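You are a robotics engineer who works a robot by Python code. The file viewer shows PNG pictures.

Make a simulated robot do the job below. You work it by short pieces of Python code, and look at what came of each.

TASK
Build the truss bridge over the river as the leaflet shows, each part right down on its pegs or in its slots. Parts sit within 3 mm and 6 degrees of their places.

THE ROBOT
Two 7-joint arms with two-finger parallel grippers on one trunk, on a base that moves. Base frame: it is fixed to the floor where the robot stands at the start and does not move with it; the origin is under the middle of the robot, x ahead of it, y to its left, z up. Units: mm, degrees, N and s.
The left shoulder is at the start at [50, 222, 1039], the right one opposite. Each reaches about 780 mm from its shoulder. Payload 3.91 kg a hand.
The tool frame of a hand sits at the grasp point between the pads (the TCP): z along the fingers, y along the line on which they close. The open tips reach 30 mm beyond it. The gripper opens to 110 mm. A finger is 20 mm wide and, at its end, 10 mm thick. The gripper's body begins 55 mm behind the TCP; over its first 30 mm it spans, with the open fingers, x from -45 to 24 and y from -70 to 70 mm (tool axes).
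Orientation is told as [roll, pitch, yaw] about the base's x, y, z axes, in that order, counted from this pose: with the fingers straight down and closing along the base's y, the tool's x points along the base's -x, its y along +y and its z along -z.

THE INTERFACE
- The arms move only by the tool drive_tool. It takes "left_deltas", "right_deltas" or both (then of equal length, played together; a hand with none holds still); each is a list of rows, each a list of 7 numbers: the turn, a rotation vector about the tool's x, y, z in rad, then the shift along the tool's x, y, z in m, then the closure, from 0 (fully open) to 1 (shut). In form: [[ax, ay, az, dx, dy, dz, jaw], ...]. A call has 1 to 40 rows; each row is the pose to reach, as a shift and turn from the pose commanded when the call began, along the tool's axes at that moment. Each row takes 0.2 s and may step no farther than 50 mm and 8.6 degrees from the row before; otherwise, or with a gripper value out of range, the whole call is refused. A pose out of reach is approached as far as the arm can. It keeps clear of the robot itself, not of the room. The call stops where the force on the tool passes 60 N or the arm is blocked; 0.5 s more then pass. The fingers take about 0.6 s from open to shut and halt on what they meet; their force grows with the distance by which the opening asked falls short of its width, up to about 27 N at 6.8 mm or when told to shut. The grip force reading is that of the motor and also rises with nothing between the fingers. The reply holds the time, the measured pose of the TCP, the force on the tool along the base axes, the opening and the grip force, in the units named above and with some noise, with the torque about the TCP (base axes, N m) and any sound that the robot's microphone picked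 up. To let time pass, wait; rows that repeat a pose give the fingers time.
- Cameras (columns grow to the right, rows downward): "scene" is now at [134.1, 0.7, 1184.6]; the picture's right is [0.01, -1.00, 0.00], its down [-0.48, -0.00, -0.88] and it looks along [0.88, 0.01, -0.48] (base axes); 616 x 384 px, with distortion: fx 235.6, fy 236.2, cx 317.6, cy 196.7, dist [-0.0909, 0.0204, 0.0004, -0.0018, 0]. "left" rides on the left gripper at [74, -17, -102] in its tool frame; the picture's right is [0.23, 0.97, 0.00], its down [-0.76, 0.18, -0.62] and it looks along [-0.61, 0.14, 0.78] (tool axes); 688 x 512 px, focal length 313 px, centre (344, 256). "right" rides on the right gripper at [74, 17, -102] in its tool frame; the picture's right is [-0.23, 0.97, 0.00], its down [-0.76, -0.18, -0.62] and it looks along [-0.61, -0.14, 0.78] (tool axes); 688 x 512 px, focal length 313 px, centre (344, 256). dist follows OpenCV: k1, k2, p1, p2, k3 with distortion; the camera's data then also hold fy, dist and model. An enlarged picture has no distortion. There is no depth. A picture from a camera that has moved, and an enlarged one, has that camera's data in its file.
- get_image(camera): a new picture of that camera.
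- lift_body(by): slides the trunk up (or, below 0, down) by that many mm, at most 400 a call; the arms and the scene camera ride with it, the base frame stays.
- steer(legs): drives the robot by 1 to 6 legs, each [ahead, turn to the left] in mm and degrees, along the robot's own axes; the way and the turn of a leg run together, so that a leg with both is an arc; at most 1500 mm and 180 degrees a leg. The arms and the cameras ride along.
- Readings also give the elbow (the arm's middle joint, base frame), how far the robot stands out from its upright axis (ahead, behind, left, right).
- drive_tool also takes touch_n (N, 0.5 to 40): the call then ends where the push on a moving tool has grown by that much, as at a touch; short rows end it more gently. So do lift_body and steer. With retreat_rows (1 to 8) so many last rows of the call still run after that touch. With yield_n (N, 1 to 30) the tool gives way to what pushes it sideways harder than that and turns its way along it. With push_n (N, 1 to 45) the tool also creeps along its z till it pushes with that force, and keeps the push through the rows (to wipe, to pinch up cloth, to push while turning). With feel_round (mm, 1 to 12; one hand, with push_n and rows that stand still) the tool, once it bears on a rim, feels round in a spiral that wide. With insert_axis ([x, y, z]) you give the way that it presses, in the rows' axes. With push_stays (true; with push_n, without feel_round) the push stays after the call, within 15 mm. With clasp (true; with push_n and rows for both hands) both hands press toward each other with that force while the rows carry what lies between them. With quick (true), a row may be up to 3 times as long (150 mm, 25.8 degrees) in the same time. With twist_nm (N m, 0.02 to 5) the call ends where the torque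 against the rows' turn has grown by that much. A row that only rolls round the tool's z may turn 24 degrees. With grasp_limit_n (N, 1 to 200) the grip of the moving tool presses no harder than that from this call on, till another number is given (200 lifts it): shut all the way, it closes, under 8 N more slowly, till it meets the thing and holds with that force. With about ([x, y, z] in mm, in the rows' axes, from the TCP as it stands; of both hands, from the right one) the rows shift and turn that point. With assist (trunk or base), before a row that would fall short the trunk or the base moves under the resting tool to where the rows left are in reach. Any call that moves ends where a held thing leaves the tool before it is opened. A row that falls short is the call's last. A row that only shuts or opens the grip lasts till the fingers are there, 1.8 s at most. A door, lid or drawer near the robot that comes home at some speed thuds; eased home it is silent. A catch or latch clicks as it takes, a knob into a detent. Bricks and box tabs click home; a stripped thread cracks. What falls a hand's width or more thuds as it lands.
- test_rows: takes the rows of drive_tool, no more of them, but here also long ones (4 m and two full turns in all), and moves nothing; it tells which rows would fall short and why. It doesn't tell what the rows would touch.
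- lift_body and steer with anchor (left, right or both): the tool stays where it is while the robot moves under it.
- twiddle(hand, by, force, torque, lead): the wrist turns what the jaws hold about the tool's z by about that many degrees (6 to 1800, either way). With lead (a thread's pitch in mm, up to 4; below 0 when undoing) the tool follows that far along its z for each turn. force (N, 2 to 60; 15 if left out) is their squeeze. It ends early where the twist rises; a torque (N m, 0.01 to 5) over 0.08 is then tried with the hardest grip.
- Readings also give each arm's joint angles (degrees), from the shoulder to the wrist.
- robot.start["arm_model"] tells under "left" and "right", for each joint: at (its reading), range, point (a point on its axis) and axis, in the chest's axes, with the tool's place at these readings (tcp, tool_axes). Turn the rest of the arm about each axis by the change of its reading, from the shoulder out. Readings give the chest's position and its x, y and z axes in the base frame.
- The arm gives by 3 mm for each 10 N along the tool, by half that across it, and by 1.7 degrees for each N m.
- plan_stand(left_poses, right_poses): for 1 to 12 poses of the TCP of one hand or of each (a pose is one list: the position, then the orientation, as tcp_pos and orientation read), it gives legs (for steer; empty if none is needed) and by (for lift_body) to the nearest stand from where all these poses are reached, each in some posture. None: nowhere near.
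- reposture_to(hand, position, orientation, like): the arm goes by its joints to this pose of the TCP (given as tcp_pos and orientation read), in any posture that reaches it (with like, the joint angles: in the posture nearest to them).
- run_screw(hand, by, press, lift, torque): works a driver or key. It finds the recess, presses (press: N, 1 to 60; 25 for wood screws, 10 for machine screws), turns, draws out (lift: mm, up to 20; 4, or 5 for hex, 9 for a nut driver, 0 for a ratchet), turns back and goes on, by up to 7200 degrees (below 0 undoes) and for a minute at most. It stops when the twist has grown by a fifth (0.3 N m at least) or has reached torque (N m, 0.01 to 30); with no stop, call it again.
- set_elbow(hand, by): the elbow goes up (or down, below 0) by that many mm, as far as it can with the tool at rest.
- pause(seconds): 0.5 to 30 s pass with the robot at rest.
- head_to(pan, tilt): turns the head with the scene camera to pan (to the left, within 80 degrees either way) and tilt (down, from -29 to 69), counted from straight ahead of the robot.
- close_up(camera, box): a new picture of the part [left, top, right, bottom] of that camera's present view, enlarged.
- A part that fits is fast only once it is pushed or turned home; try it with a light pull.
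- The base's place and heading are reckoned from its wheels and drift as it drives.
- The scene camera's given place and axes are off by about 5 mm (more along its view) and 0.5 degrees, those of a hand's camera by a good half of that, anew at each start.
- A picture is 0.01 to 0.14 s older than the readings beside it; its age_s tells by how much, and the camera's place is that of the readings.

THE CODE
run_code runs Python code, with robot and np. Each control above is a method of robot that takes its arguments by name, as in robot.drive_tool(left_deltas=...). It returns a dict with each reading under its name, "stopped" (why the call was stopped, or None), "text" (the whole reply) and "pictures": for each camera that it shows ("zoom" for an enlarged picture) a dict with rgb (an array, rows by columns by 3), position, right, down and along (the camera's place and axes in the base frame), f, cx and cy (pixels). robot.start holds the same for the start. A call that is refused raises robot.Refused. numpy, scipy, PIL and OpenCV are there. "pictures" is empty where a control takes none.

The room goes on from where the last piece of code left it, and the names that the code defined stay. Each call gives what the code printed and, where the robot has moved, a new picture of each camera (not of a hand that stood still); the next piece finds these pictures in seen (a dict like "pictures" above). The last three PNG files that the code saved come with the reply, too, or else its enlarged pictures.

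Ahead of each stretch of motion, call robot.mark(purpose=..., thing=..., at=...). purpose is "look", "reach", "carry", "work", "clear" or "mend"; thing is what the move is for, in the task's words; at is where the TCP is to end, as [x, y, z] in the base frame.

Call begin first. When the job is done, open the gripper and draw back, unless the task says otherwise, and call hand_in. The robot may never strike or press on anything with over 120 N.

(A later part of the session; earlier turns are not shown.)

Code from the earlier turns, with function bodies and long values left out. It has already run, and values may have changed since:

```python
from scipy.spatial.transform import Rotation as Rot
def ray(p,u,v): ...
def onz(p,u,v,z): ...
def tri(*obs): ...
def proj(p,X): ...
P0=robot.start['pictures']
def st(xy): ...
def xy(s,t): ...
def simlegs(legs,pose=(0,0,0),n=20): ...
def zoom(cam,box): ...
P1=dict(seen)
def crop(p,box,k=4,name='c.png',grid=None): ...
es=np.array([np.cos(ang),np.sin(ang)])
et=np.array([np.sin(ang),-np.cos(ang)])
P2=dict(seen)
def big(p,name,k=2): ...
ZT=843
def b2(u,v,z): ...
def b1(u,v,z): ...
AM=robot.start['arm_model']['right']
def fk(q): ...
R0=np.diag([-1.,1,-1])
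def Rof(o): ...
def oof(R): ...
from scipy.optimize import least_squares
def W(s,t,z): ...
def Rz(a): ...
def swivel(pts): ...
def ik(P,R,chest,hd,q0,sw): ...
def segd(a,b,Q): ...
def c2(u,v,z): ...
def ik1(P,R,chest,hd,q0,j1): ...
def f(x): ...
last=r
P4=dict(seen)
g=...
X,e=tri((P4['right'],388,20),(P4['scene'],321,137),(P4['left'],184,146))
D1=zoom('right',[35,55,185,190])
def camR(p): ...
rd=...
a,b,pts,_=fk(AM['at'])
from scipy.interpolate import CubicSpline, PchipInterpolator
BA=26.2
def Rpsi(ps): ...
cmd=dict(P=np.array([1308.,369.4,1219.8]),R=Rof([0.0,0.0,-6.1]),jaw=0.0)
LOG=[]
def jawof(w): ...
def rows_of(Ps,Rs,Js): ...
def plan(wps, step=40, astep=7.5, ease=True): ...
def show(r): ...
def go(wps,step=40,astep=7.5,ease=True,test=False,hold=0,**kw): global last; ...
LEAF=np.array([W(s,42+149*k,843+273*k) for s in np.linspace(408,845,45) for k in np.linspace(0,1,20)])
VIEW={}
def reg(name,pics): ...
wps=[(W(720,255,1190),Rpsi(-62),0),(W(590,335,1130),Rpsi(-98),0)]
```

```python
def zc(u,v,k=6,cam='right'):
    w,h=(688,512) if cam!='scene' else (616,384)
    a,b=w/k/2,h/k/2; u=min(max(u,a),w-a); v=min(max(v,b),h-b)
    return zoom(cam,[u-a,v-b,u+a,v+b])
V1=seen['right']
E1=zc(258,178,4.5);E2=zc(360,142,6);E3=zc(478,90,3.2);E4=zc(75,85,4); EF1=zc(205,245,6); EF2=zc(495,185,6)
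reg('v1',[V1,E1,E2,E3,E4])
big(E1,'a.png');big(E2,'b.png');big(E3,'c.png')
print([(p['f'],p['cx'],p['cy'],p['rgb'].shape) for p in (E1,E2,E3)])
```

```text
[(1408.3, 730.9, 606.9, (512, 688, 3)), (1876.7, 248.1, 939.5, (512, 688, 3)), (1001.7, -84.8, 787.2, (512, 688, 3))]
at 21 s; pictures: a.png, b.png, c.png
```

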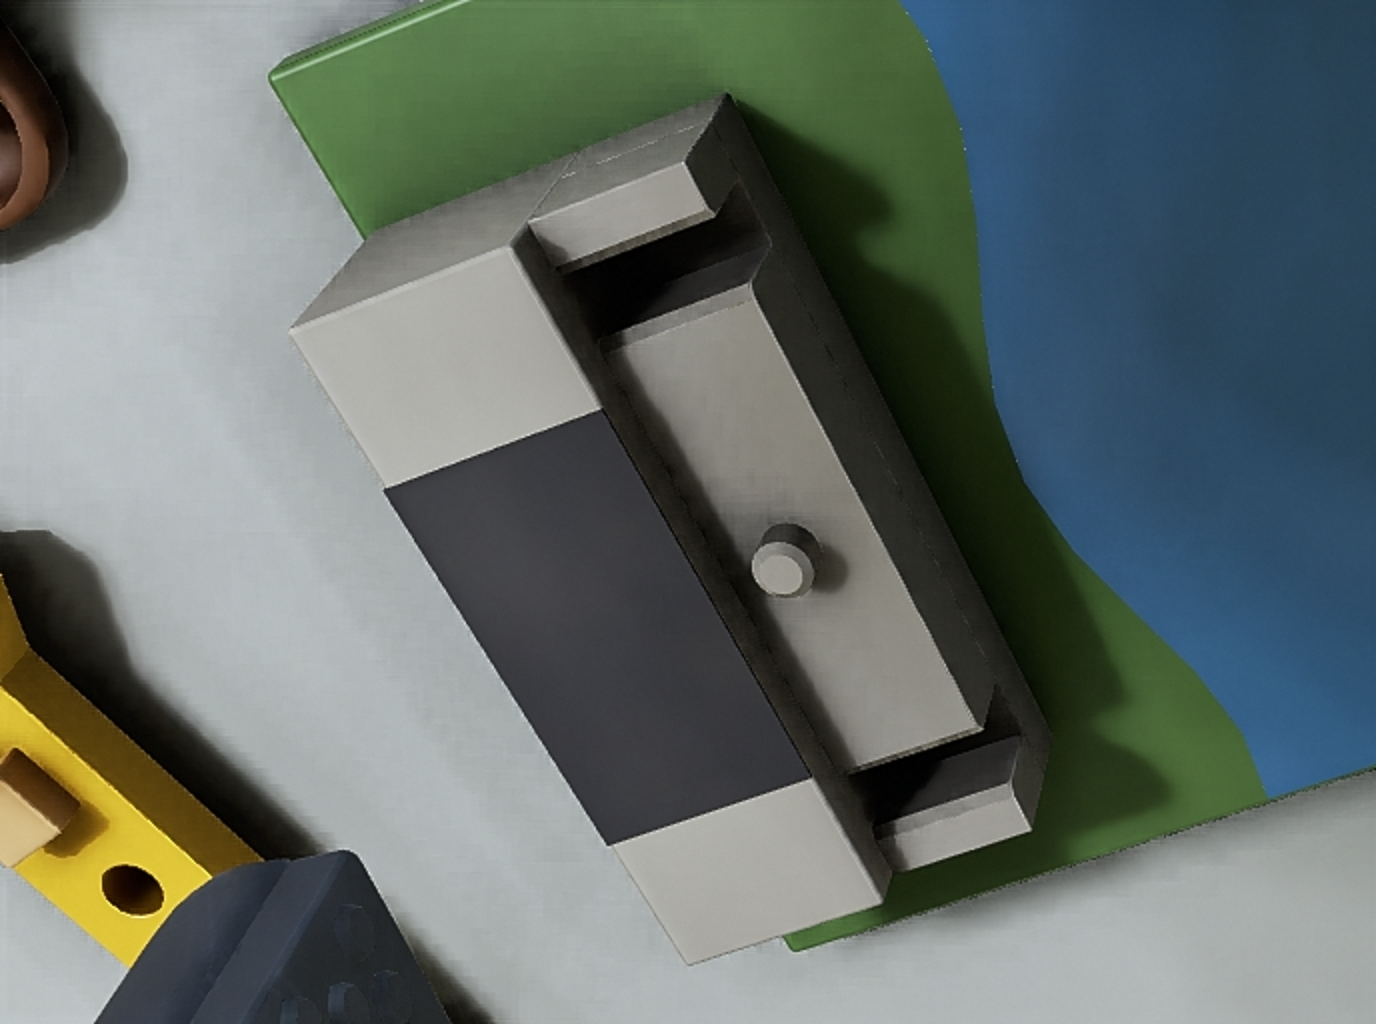

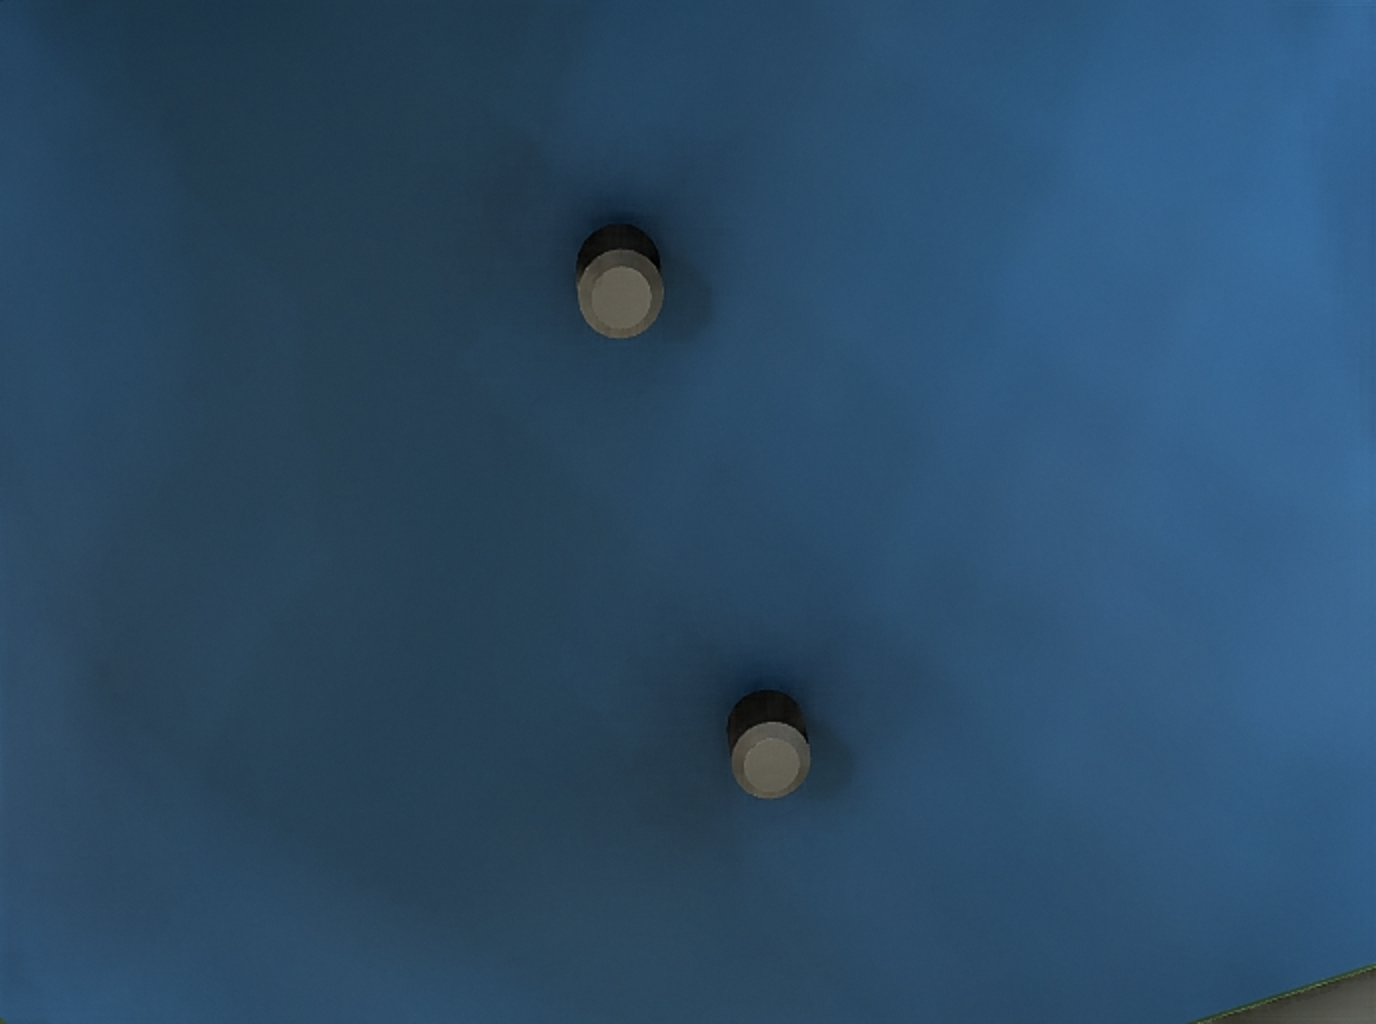

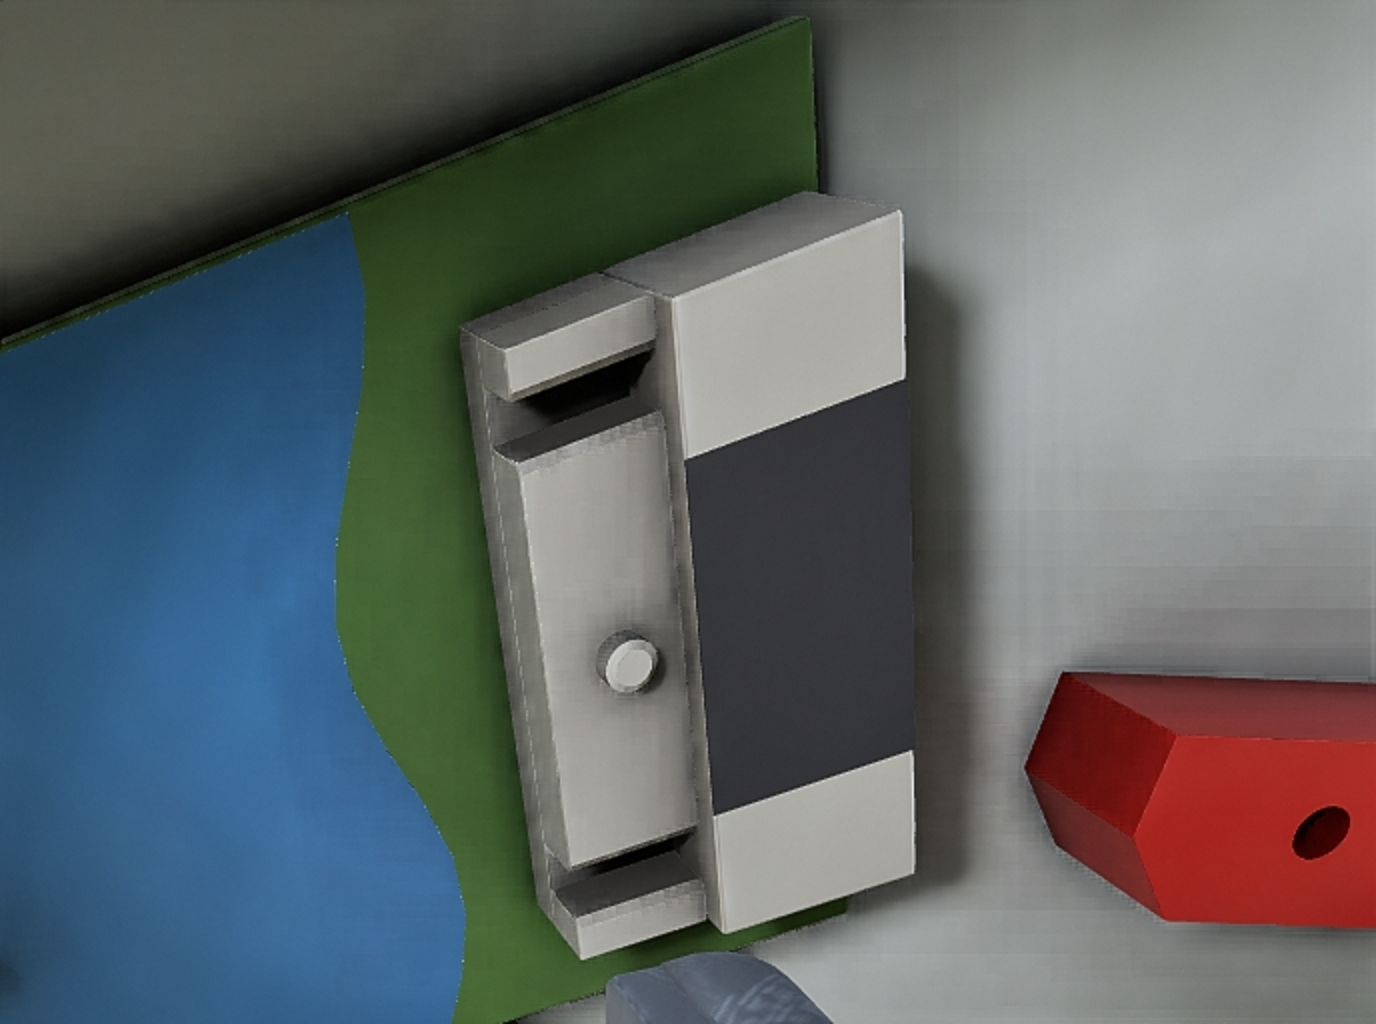

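```python
big(E4,'a.png');big(EF1,'b.png');big(EF2,'c.png')
```

```text
at 21 s; pictures: a.png, b.png, c.png
```

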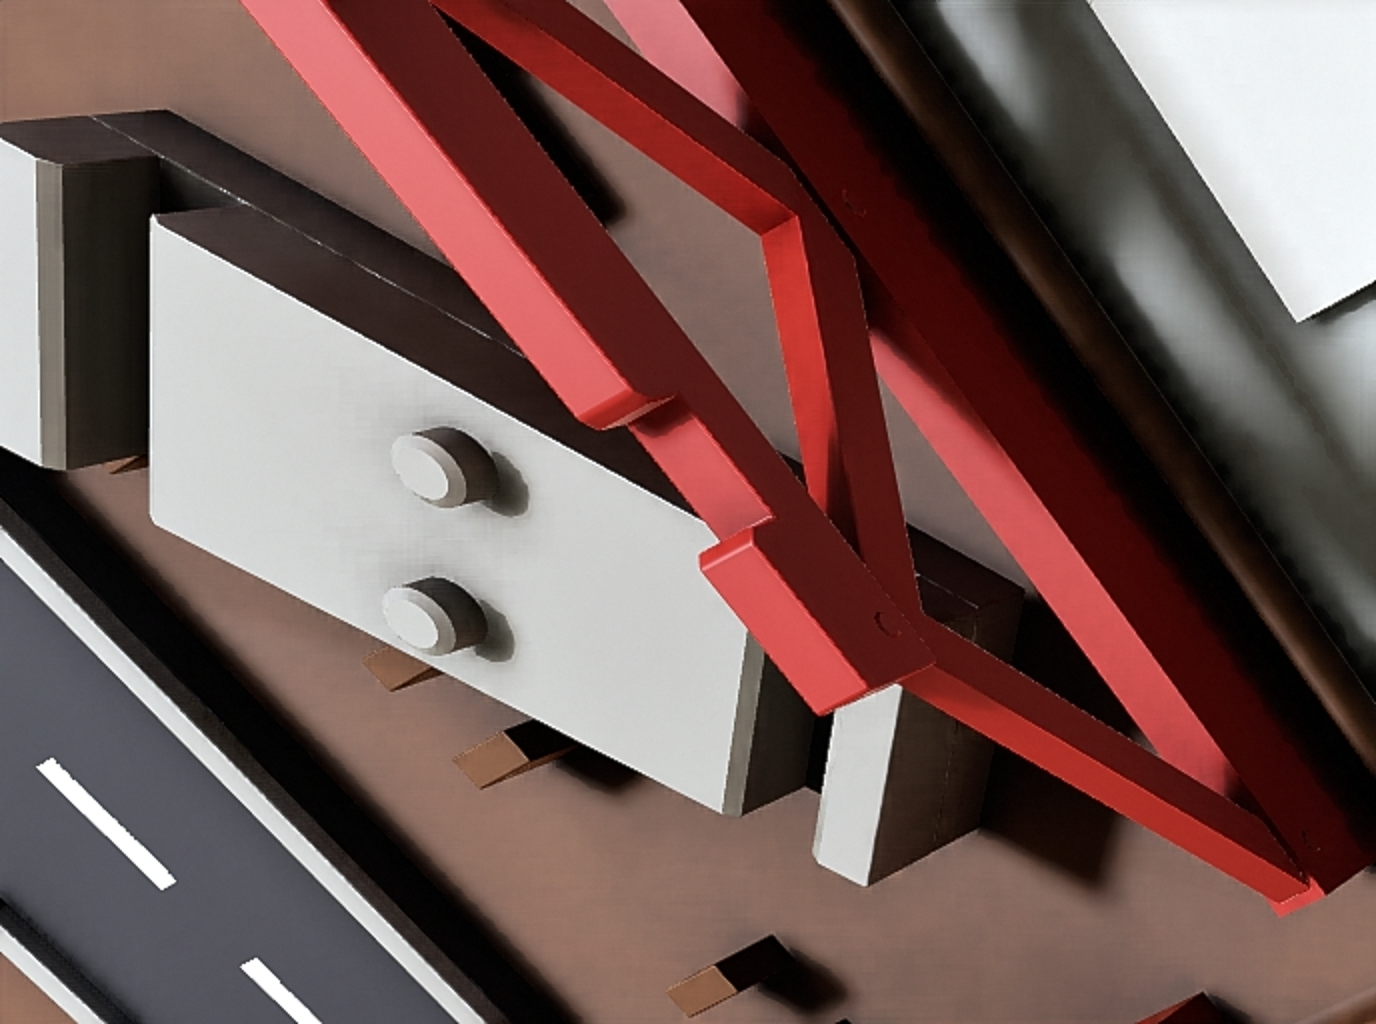

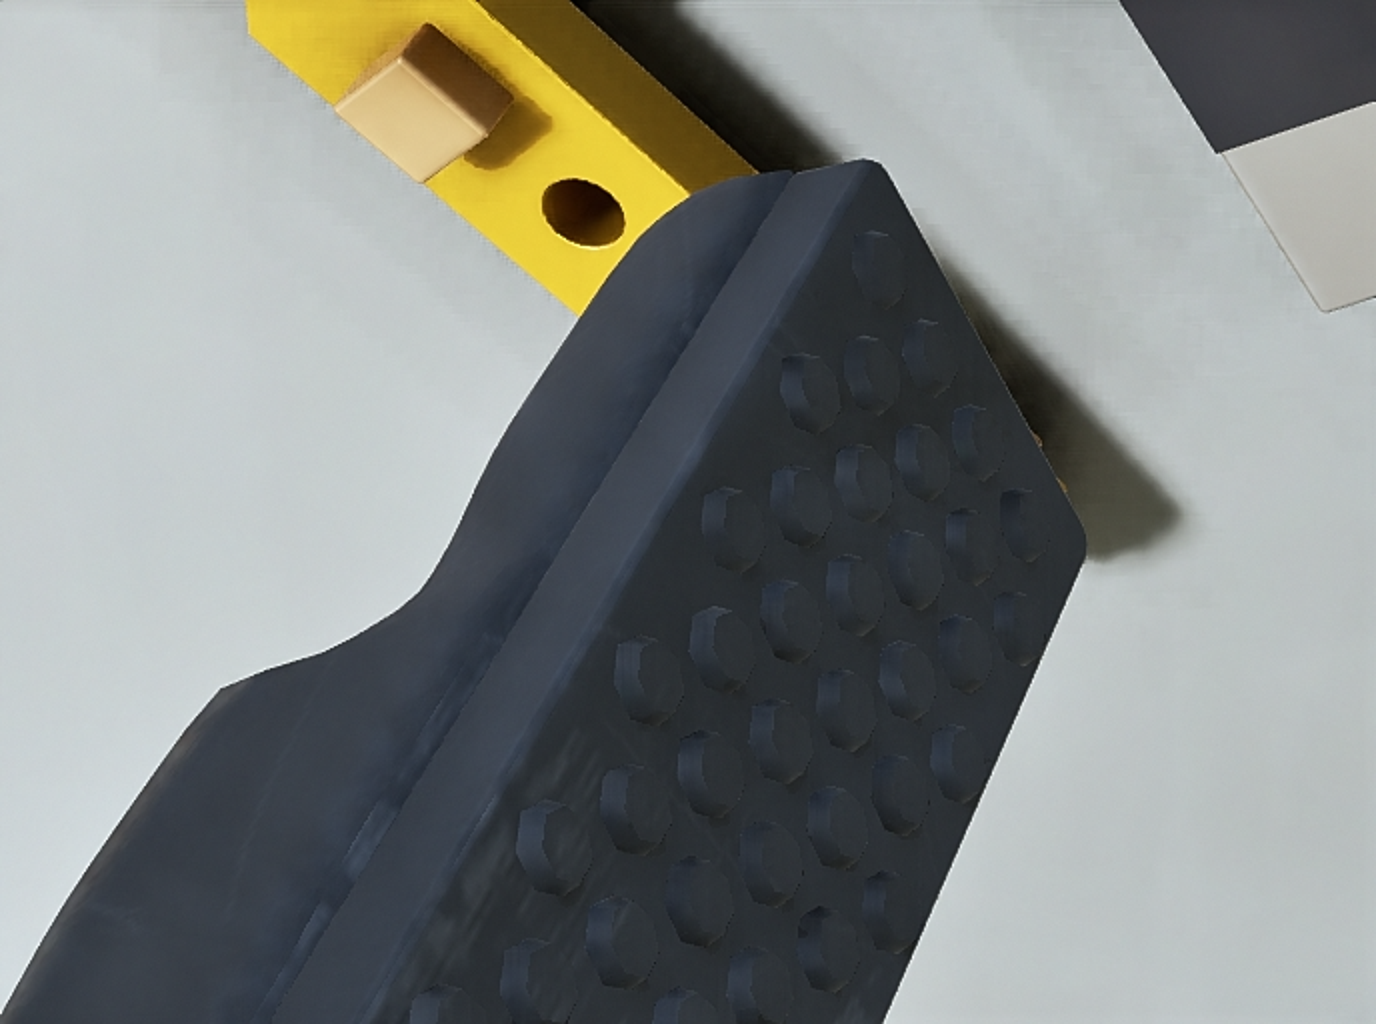

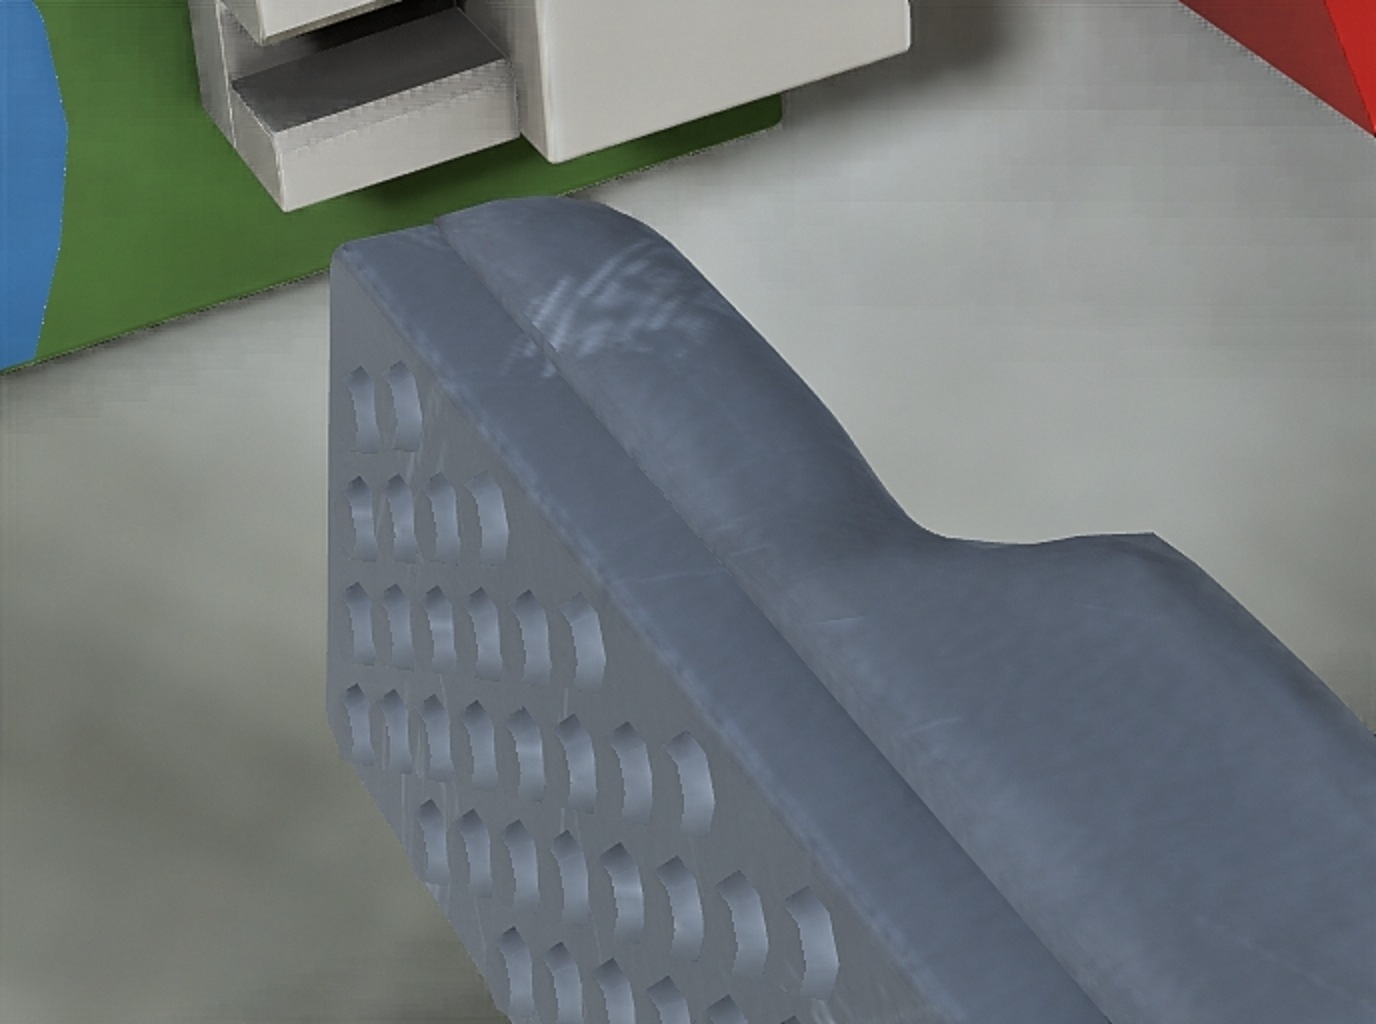

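```python
print('pier pegs',st(onz(E4,419/2,473/2,883)),st(onz(E4,411/2,621/2,883)),'leaflet foot',st(onz(E4,1299/2,322/2,845)))
wps=[(W(420,345,1080),Rpsi(-180),0.1)]
go(wps,test=True)
r=go(wps)
```

```text
pier pegs [328.46 213.43] [312.53 225.08] leaflet foot [421.45 237.17]
12 every row is in reach
stop: None | t 23.5 | tcp [417.53 344.21] 1080.1 ori [0.3, 0.0, -154.1] psi -180.3 | err [-2.57 -0.38  0.1 ] | F [0.6, -0.4, 0.2] T [-0.01, -0.01, 0.0] | w 99.9 0.1
   q [105.2, 106.3, -93.6, 85.2, -95.4, 100.4, -53.5] elbow [266.63 105.23] 1218.1 chest [846.7, 643.5, 1236.5] forearm-leaflet 147
    ["right joints allow a turn about the tool's z of: [220.0, -110.0]"]
at 23 s; pictures: scene, right
```

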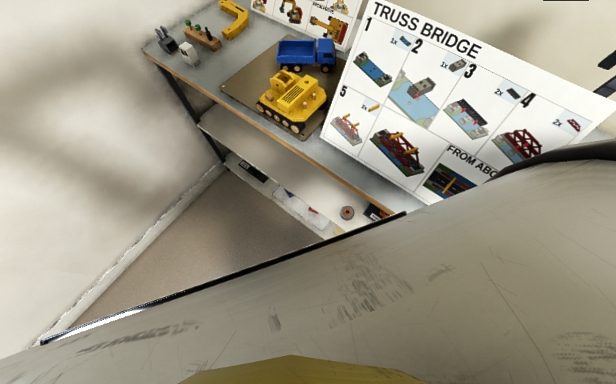

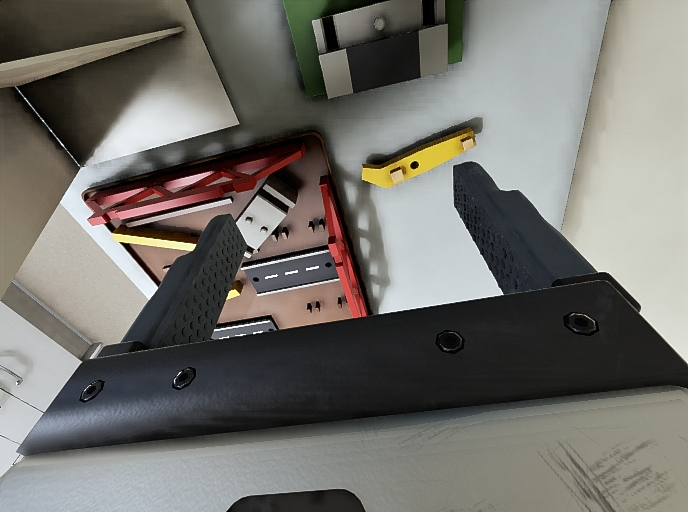

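```python
V2=seen['right']
F1=zc(380,50,3.8);F2=zc(278,222,4);F3=zc(150,190,4.5); F4=zc(300,280,5); F5=zc(60,200,3)
reg('v2',[V2,F1,F2,F3,F4,F5])
big(F1,'a.png');big(F2,'b.png');big(F3,'c.png')
```

```text
at 23 s; pictures: a.png, b.png, c.png
```

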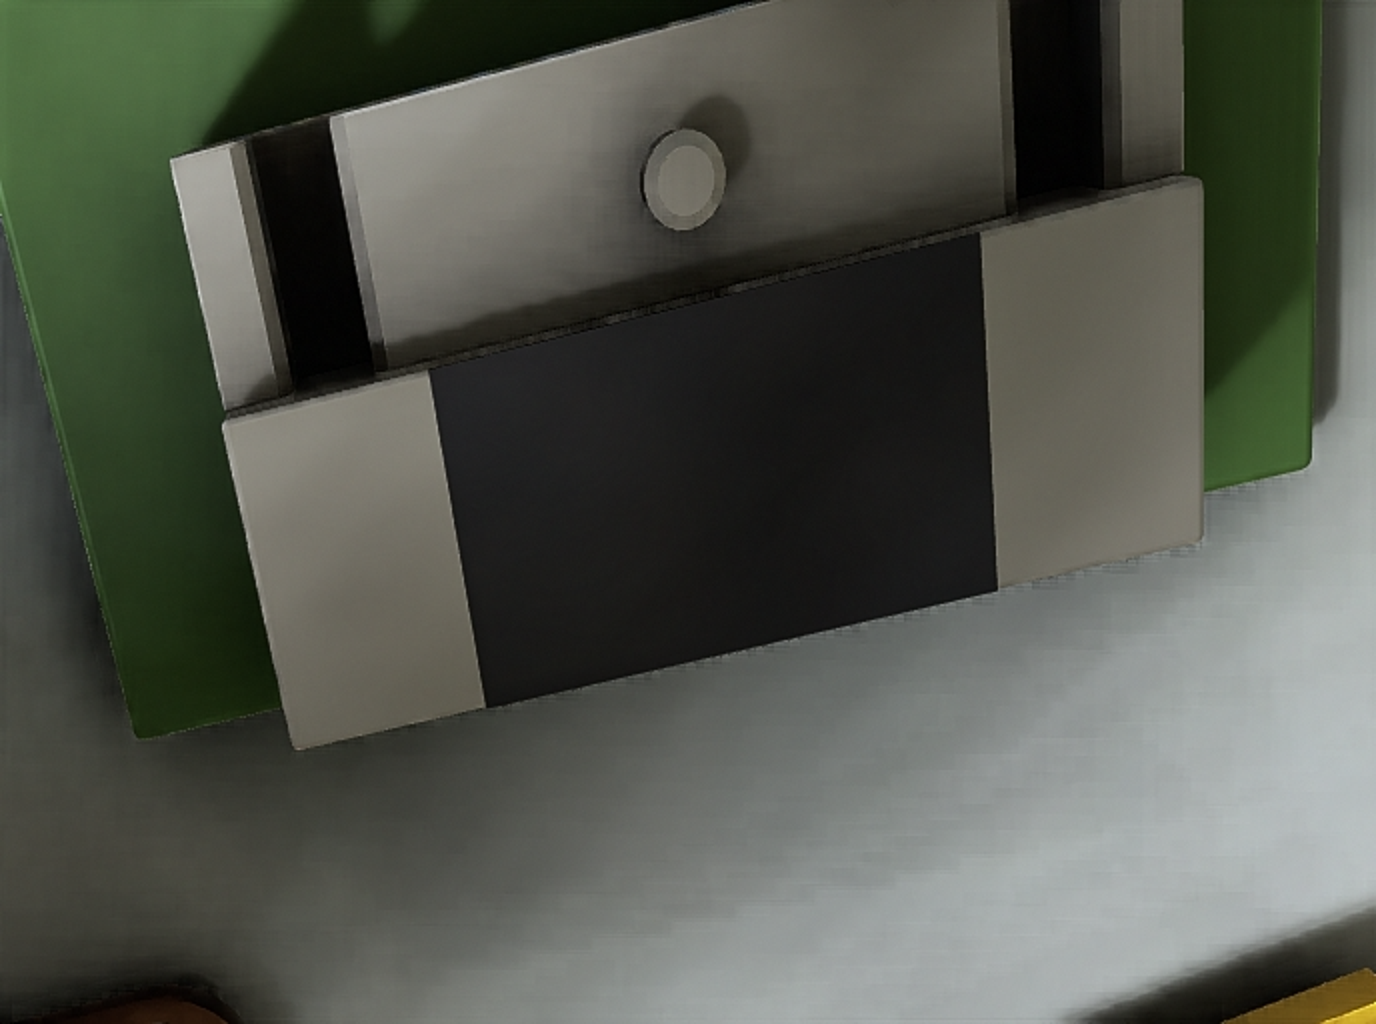

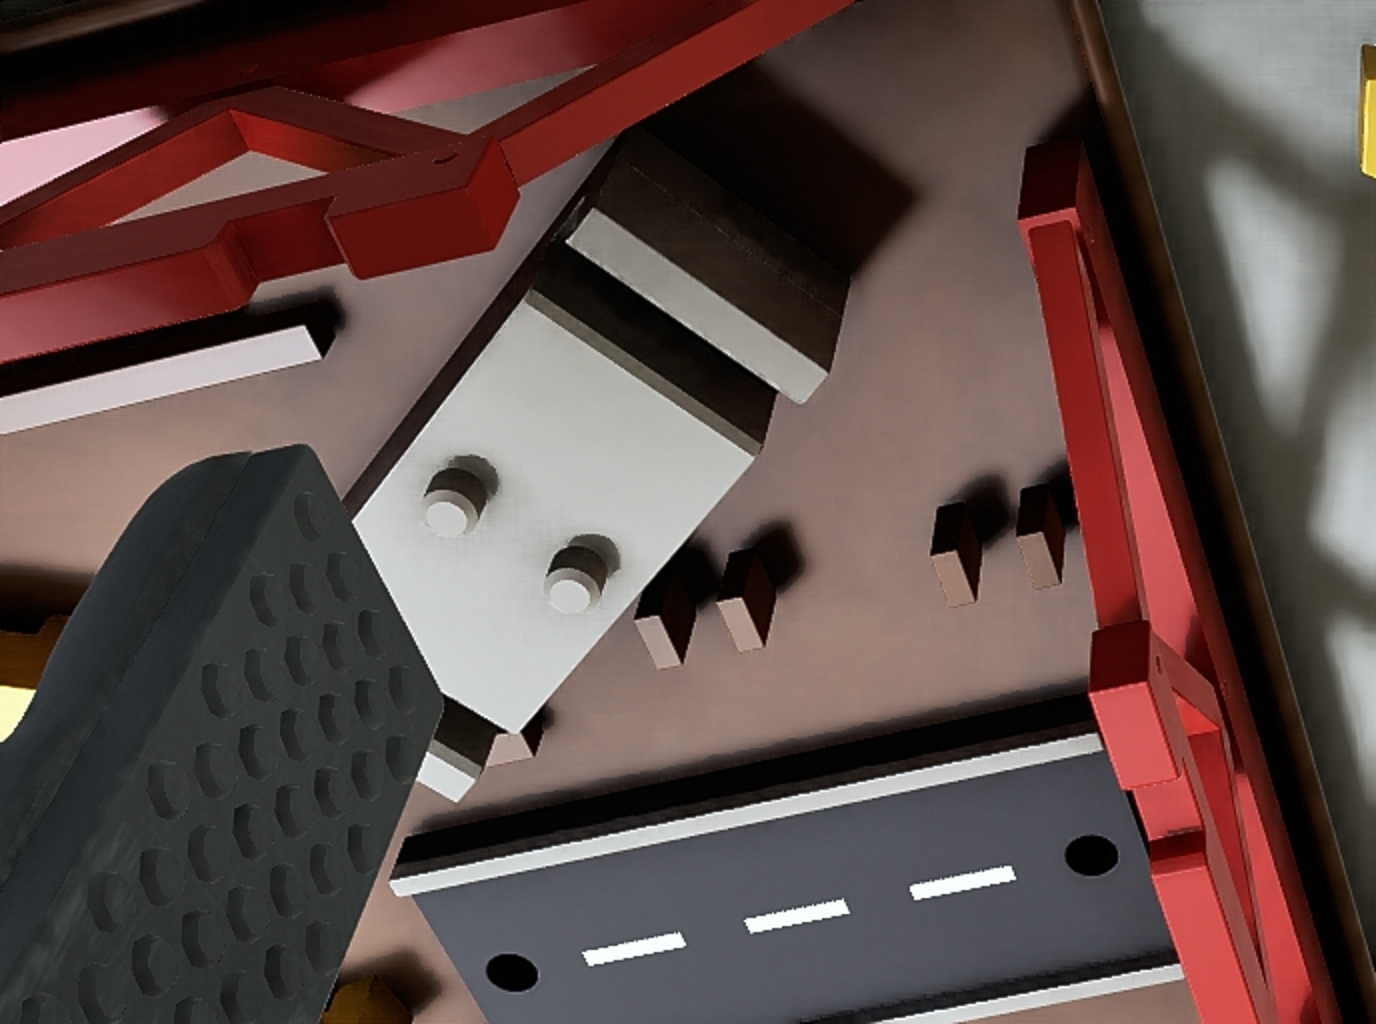

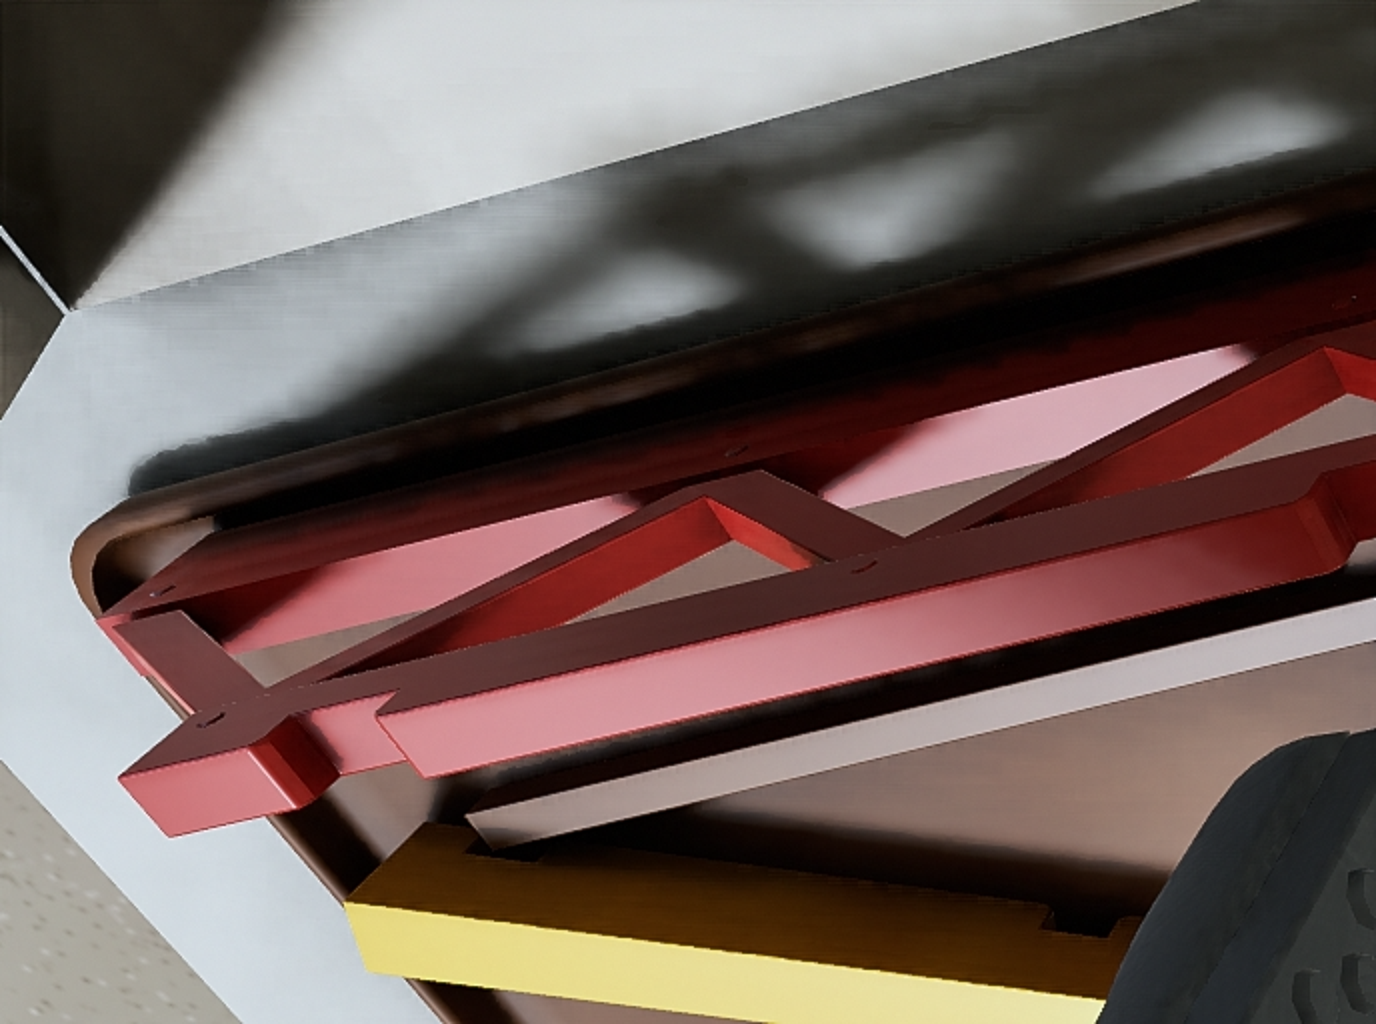

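```python
def nxy(p,u,v,k=2): return np.array([(u/k-p['cx'])/p['f'],(v/k-p['cy'])/p['f']])
OBS=[]  # view, object, feature, normalised xy, sigma
def ob(view,p,obj,items,k=2,s=2.0):
    for ft,(u,v) in items: OBS.append((view,obj,ft,nxy(p,u,v,k),s/k/p['f']))
DIM=dict(L=160,Wd=75,xo=158,xi=126,wr=29,wa=52,xl=104.5,H1=30,H2=38,xp=116,Hp=37,yp=24,hp=10,
         pw=19,pp=9.8,ps=33)
def ev(ft,D): return np.array([eval(x,{},D) if isinstance(x,str) else x for x in ft],float)
ob('v1',E1,'board',[(('-L','Wd',0),(268,76)),(('-L','-Wd',0),(792,952)),(('-xo','wr','H2'),(384,490)),(('-xi','wr','H2'),(602,408)),(('-xi','-wr','H2'),(812,777)),(('-xo','-wr','H2'),(608,846)),(('-xp',0,'Hp'),(781,574)),(('-xo','wa','H2-.3'),(290,329)),(('-xo','-wa','H2-.3'),(689,966)),(('-xl','wa','H1'),(686,161)),(('-xl','-wa','H1'),(1032,830)),(('-xl','wa',0),(728,92))])
ob('v1',E2,'board',[((0,'yp','hp'),(621,296)),((0,'-yp','hp'),(770,765))])
ob('v1',E3,'board',[(('xi','wr','H2'),(686,459)),(('xo','wr','H2'),(906,379)),(('xo','-wr','H2'),(913,750)),(('xi','-wr','H2'),(714,816)),(('xp',0,'Hp'),(632,664)),(('L','Wd',0),(809,18)),(('L','-Wd',0),(847,913)),(('xl','wa','H1'),(505,349)),(('xl','-wa','H1'),(582,960)),(('xl','wa',0),(461,326))])
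ob('v0',D1,'board',[((0,'yp','hp'),(181,73)),((0,'-yp','hp'),(135,181)),(('xp',0,'Hp'),(452,391)),(('xi','wr','H2'),(511,363)),(('xo','wr','H2'),(592,423)),(('xi','-wr','H2'),(445,464))],k=1,s=1.5)
ob('v2',F1,'board',[(('-xp',0,'Hp'),(684,181)),(('-xi','wr','H2'),(429,370)),(('-xi','-wr','H2'),(981,233)),(('-xo','-wr','H2'),(998,590)),(('-xo','wr','H2'),(485,708)),(('-xo','wa','H2-.3'),(292,752)),(('-xo','-wa','H2-.3'),(1205,543)),(('-L','Wd',0),(135,742)),(('-L','-Wd',0),(1312,467)),(('-xl','wa','H1'),(170,158))])
ob('v1',E4,'pier0',[(('pp',0,'Hp'),(419,473)),(('-pp',0,'Hp'),(411,621)),(('-pw','-wa','H1'),(866,887)),(('-pw','-ps','H1'),(722,813))])
ob('v2',F2,'pier0',[(('pp',0,'Hp'),(446,519)),(('-pp',0,'Hp'),(570,597)),(('-pw','-wa','H1'),(829,374)),(('pw','-wa','H1'),(596,208)),(('-pw','-ps','H1'),(754,458)),(('pw','-ps','H1'),(524,301))])
ob('v1',EF1,'tool',[((10,-55,30),(873,153)),((-10,-55,30),(1092,547))],s=12)
ob('v1',EF2,'tool',[((10,55,30),(331,247)),((-10,55,30),(327,742))],s=12)
ob('v1',E4,'pt',[('foot',(1299,322)),('dash1',(46,764)),('dash1b',(166,885)),('trAtop',(821,716)),('trAtop2',(867,693))],s=3)
ob('v2',F2,'pt',[('dash1',(586,959)),('dash1b',(684,940)),('trAtop',(493,252)),('trAtop2',(466,186))],s=3)
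ob('v2',V2,'pt',[('foot',(239.5,124.5))],k=1,s=.7)
OBJ=dict(board=np.r_[W(587,393,851),BA],pier0=np.r_[W(320,219,846),BA+36])
PTS={}
HE=np.zeros(6)
def given_he():
    ts=[];Rs=[]
    for v in VIEW.values():
        R=Rof(v['r']['right_orientation']);c=v['pics'][0]; ts.append(R.T@(c['position']-np.array(v['r']['right_tcp_pos']))); Rs.append(R.T@camR(c))
    for p,o,P in rd[:3]:
        R=Rof(o);c=P['right'];ts.append(R.T@(c['position']-p));Rs.append(R.T@camR(c))
    return np.mean(ts,0),Rot.from_matrix(Rs).mean().as_matrix()
def rv(a): return Rot.from_rotvec(np.radians(a)).as_matrix()
def meas_pose(v):
    tg,Rg=given_he(); c=v['pics'][0]; R1=Rof(v['r']['right_orientation']); R2=camR(c)@Rg.T
    R=Rot.from_matrix([R1,R2]).mean().as_matrix()
    return (np.array(v['r']['right_tcp_pos'])+c['position']-R@tg)/2,R
SOL={}
def bundle(verbose=True):
    global HE
    tg,Rg=given_he(); vs=sorted({o[0] for o in OBS}); mp={v:meas_pose(VIEW[v]) for v in vs}
    for n in {o[2] for o in OBS if o[1]=='pt'}-set(PTS):
        PTS[n]=tri(*[(dict(VIEW[o[0]]['pics'][0],f=1,cx=0,cy=0),*o[3]) for o in OBS if o[1]=='pt' and o[2]==n])[0]
    dk=list(DIM);ok=list(OBJ);pk=list(PTS)
    x0=np.concatenate([HE,np.zeros(6*len(vs)),[DIM[k] for k in dk]]+[OBJ[k] for k in ok]+[PTS[k] for k in pk])
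    lin={}
    for o in OBS:
        if o[1]!='pt' and o[2] not in lin:
            z={k:0. for k in dk}; b=ev(o[2],z); lin[o[2]]=(np.array([ev(o[2],{**z,k:1.})-b for k in dk]).T,b)
    def un(x):
        i=6;V={}
        for v in vs: V[v]=x[i:i+6];i+=6
        d=x[i:i+len(dk)];i+=len(dk);O={}
        for k in ok: O[k]=x[i:i+len(OBJ[k])];i+=len(OBJ[k])
        Q={}
        for k in pk: Q[k]=x[i:i+3];i+=3
        return x[:6],V,d,O,Q
    d0=np.array([DIM[k] for k in dk])
    def f(x):
        he,V,d,O,Q=un(x); th=tg+he[:3];Rh=rv(he[3:])@Rg
        res=[he[:3]/3,he[3:]/.3,(d-d0)/20];T={};OR={k:objR(O[k]) for k in O}
        for v in vs: res+=[V[v][:3]/.55,V[v][3:]/.07]; T[v]=(mp[v][0]+V[v][:3],rv(V[v][3:])@mp[v][1])
        for v,o,ft,m,s in OBS:
            if o=='pt': X=T[v][1].T@(Q[ft]-T[v][0])
            else:
                X=lin[ft][0]@d+lin[ft][1]
                if o!='tool':
                    X=OR[o]@X+O[o][:3]
                    X=R0@X if o.startswith('h_') else T[v][1].T@(X-T[v][0])
            c=Rh.T@(X-th); res.append((c[:2]/c[2]-m)/s)
        return np.concatenate(res)
    s=least_squares(f,x0,method='lm'); he,V,d,O,Q=un(s.x); HE=he; DIM.update(zip(dk,d)); OBJ.update(O); PTS.update(Q)
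    sd=un(np.sqrt(np.diag(np.linalg.pinv(s.jac.T@s.jac))))
    SOL.update(th=tg+he[:3],Rh=rv(he[3:])@Rg,T={v:(mp[v][0]+V[v][:3],rv(V[v][3:])@mp[v][1]) for v in vs})
    e=s.fun[-2*len(OBS):].reshape(-1,2)
    print('rms',np.sqrt((e**2).mean()).round(2),'HE',he,'sd',sd[0],'th',SOL['th'])
    for o,x in zip(OBS,e):
        if np.linalg.norm(x)>2.2: print('  bad',o[:3],x)
    if verbose:
        print({k:round(float(v),1) for k,v in DIM.items()})
        for v in vs[-4:]: print(v,V[v])
        for k in ok: print(k,(O[k] if k.startswith('h_') else (st(O[k]),O[k][2].round(2),(O[k][3]-BA).round(2),O[k][4:])),'sd',sd[3][k])
        for k in pk: print(k,st(Q[k]),Q[k][2].round(1))
def objR(o): return Rz(o[3])@(rv([o[4],o[5],0]) if len(o)>4 else np.eye(3))
def cal(view,p):
    P,R=SOL['T'][view] if view in SOL['T'] else meas_pose(VIEW[view]); M=R@SOL['Rh']
    return dict(p,position=P+R@SOL['th'],right=M[:,0],down=M[:,1],along=M[:,2])
bundle()
```

```text
rms 2.44 HE [-3.38  0.37  6.75  0.06  0.33 -0.07] sd [0.38 0.38 0.52 0.08 0.09 0.13] th [ 69.59  17.84 -95.52]
  bad ('v1', 'pier0', ('pp', 0, 'Hp')) [ 4.76 -0.12]
  bad ('v1', 'pier0', ('-pp', 0, 'Hp')) [3.02 0.05]
  bad ('v1', 'pier0', ('-pw', '-wa', 'H1')) [ 2.51 -0.72]
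  bad ('v1', 'pier0', ('-pw', '-ps', 'H1')) [ 3.59 -0.76]
  bad ('v2', 'pier0', ('pp', 0, 'Hp')) [-2.54  3.59]
  bad ('v2', 'pier0', ('-pp', 0, 'Hp')) [-3.18  3.95]
  bad ('v2', 'pier0', ('-pw', '-wa', 'H1')) [-0.63  3.2 ]
  bad ('v2', 'pier0', ('pw', '-wa', 'H1')) [-0.86  2.1 ]
  bad ('v2', 'pier0', ('-pw', '-ps', 'H1')) [-0.25  3.1 ]
  bad ('v1', 'pt', 'dash1') [-8.71  3.32]
  bad ('v1', 'pt', 'dash1b') [-9.04  3.18]
  bad ('v2', 'pt', 'dash1') [  4.12 -13.71]
  bad ('v2', 'pt', 'dash1b') [  4.26 -13.53]
{'L': 158.6, 'Wd': 71.1, 'xo': 156.8, 'xi': 125.4, 'wr': 27.8, 'wa': 49.5, 'xl': 103.6, 'H1': 27.2, 'H2': 36.1, 'xp': 115.3, 'Hp': 35.1, 'yp': 23.9, 'hp': 10.2, 'pw': 18.6, 'pp': 9.9, 'ps': 32.0}
v0 [-0.1  -0.05 -0.29  0.03 -0.01 -0.01]
v1 [ 0.45 -0.06  0.97 -0.09  0.01 -0.07]
v2 [-0.36  0.11 -0.68  0.04 -0.1   0.09]
board (array([590.16, 390.1 ]), np.float64(850.69), np.float64(-1.54), array([], dtype=float64)) sd [0.5  0.66 1.43 0.14]
pier0 (array([324.6 , 222.04]), np.float64(845.43), np.float64(35.3), array([], dtype=float64)) sd [1.07 0.67 1.62 0.26]
trAtop [385.33 256.32] 920.4
trAtop2 [393.2  256.54] 921.3
foot [424.38 239.39] 844.2
dash1b [284.95 241.23] 912.2
dash1 [284.26 226.3 ] 911.3
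at 23 s; pictures: none, as the robot has not moved
```

```python
OBS[:]=[o for o in OBS if not (o[0]=='v2' and o[2] in('dash1','dash1b'))]
ob('v2',F2,'pt',[('dash1',(747,925)),('dash1b',(848,907))],s=3)
bundle()
f2=cal('v2',F2);f3=cal('v2',F3);v2=cal('v2',V2)
def pz(p,u,v,z,k=2): return st(onz(p,u/k,v/k,z))
print('leaflet corner',pz(f3,66,314,843))
for uv in [(635,621),(659,616),(682,664),(657,670),(717,602),(740,597),(763,648)]: print('post',pz(f2,*uv,860))
X,e=tri((cal('v1',E4),484/2,788/2),(f2,763/2,648/2));print(st(X),X[2],e)
big(F5,'a.png')
```

```text
rms 0.56 HE [-2.34  0.07  6.81 -0.12 -0.02  0.04] sd [0.38 0.39 0.52 0.08 0.09 0.13] th [ 70.63  17.54 -95.47]
{'L': 159.8, 'Wd': 71.8, 'xo': 158.1, 'xi': 126.3, 'wr': 28.1, 'wa': 50.0, 'xl': 104.3, 'H1': 27.6, 'H2': 36.1, 'xp': 116.2, 'Hp': 34.7, 'yp': 24.1, 'hp': 9.8, 'pw': 18.7, 'pp': 10.0, 'ps': 32.3}
v0 [-0.03  0.07 -0.03  0.    0.01  0.  ]
v1 [-0.33 -0.07  0.26 -0.01 -0.03 -0.06]
v2 [ 0.37 -0.   -0.23  0.02  0.    0.05]
board (array([590.15, 391.71]), np.float64(847.8), np.float64(-1.7), array([], dtype=float64)) sd [0.51 0.67 1.45 0.14]
pier0 (array([322.82, 221.6 ]), np.float64(842.39), np.float64(35.54), array([], dtype=float64)) sd [1.09 0.68 1.64 0.26]
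trAtop [384.57 256.09] 918.2
trAtop2 [392.5  256.32] 919.1
foot [423.64 239.56] 840.7
dash1b [226.55 236.43] 849.4
dash1 [228.22 218.9 ] 850.9
leaflet corner [422.22  50.66]
post [298.14 227.74]
post [298.14 231.62]
post [288.85 231.78]
post [288.69 227.61]
post [298.48 241.1 ]
post [298.52 244.8 ]
post [288.75 244.95]
[286.54 243.71] 856.0001321634477 [0.34, 0.34]
at 23 s; pictures: a.png
```

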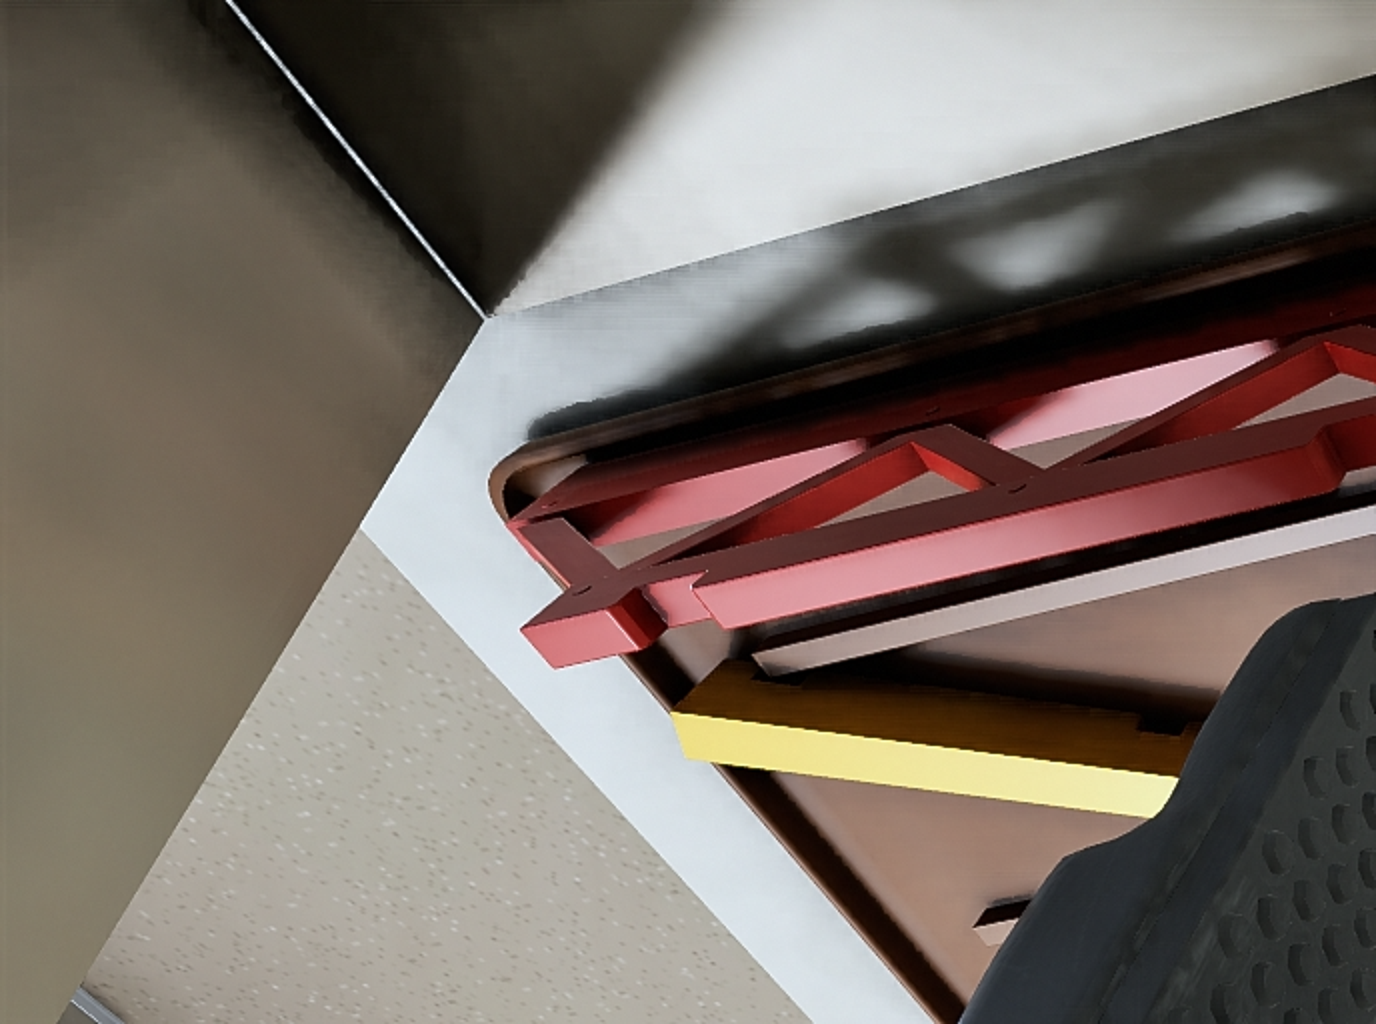

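```python
LEAF=np.array([W(s,46+145*k,841+273*k) for s in np.linspace(420,850,45) for k in np.linspace(0,1,30)])
def sync(view):
    P,R=SOL['T'][view] if view in SOL['T'] else meas_pose(VIEW[view]); cmd.update(P=P.copy(),R=R.copy())
def OW(o,X): return objR(OBJ[o])@np.array(X,float)+OBJ[o][:3]
sync('v2')
G=OW('pier0',[0,-5,0]); psi=OBJ['pier0'][3]-BA-270
wps=[(W(340,295,1035),Rpsi(-218),0.4),(np.r_[G[:2],955],Rpsi(psi),jawof(50))]
go(wps,test=True); r=go(wps)
V3=robot.get_image(camera='right')['pictures']['right']; reg('v3',[V3])
def zat(view,X,k):
    u,v=proj(cal(view,VIEW[view]['pics'][0]),X)[0]; p=zc(u,v,k); VIEW[view]['pics'].append(p); return p
G1=zat('v3',OW('pier0',[0,-5,28]),2.6); big(G1,'a.png')
```

```text
9 every row is in reach
stop: None | t 26.2 | tcp [323.64 222.89] 955.6 ori [-0.3, -0.3, 152.3] psi 126.1 | err [-3.09  1.57  0.6 ] | F [0.8, -0.3, -0.1] T [-0.02, -0.02, -0.02] | w 50.2 0.0
   q [109.3, 137.9, -110.0, 107.2, -105.3, 88.2, -6.2] elbow [196.92 -33.72] 1160.8 chest [846.7, 643.5, 1236.9] forearm-leaflet 107
    ["right joints allow a turn about the tool's z of: [190.0, -160.0]"]
at 26 s; pictures: scene, right, a.png
```

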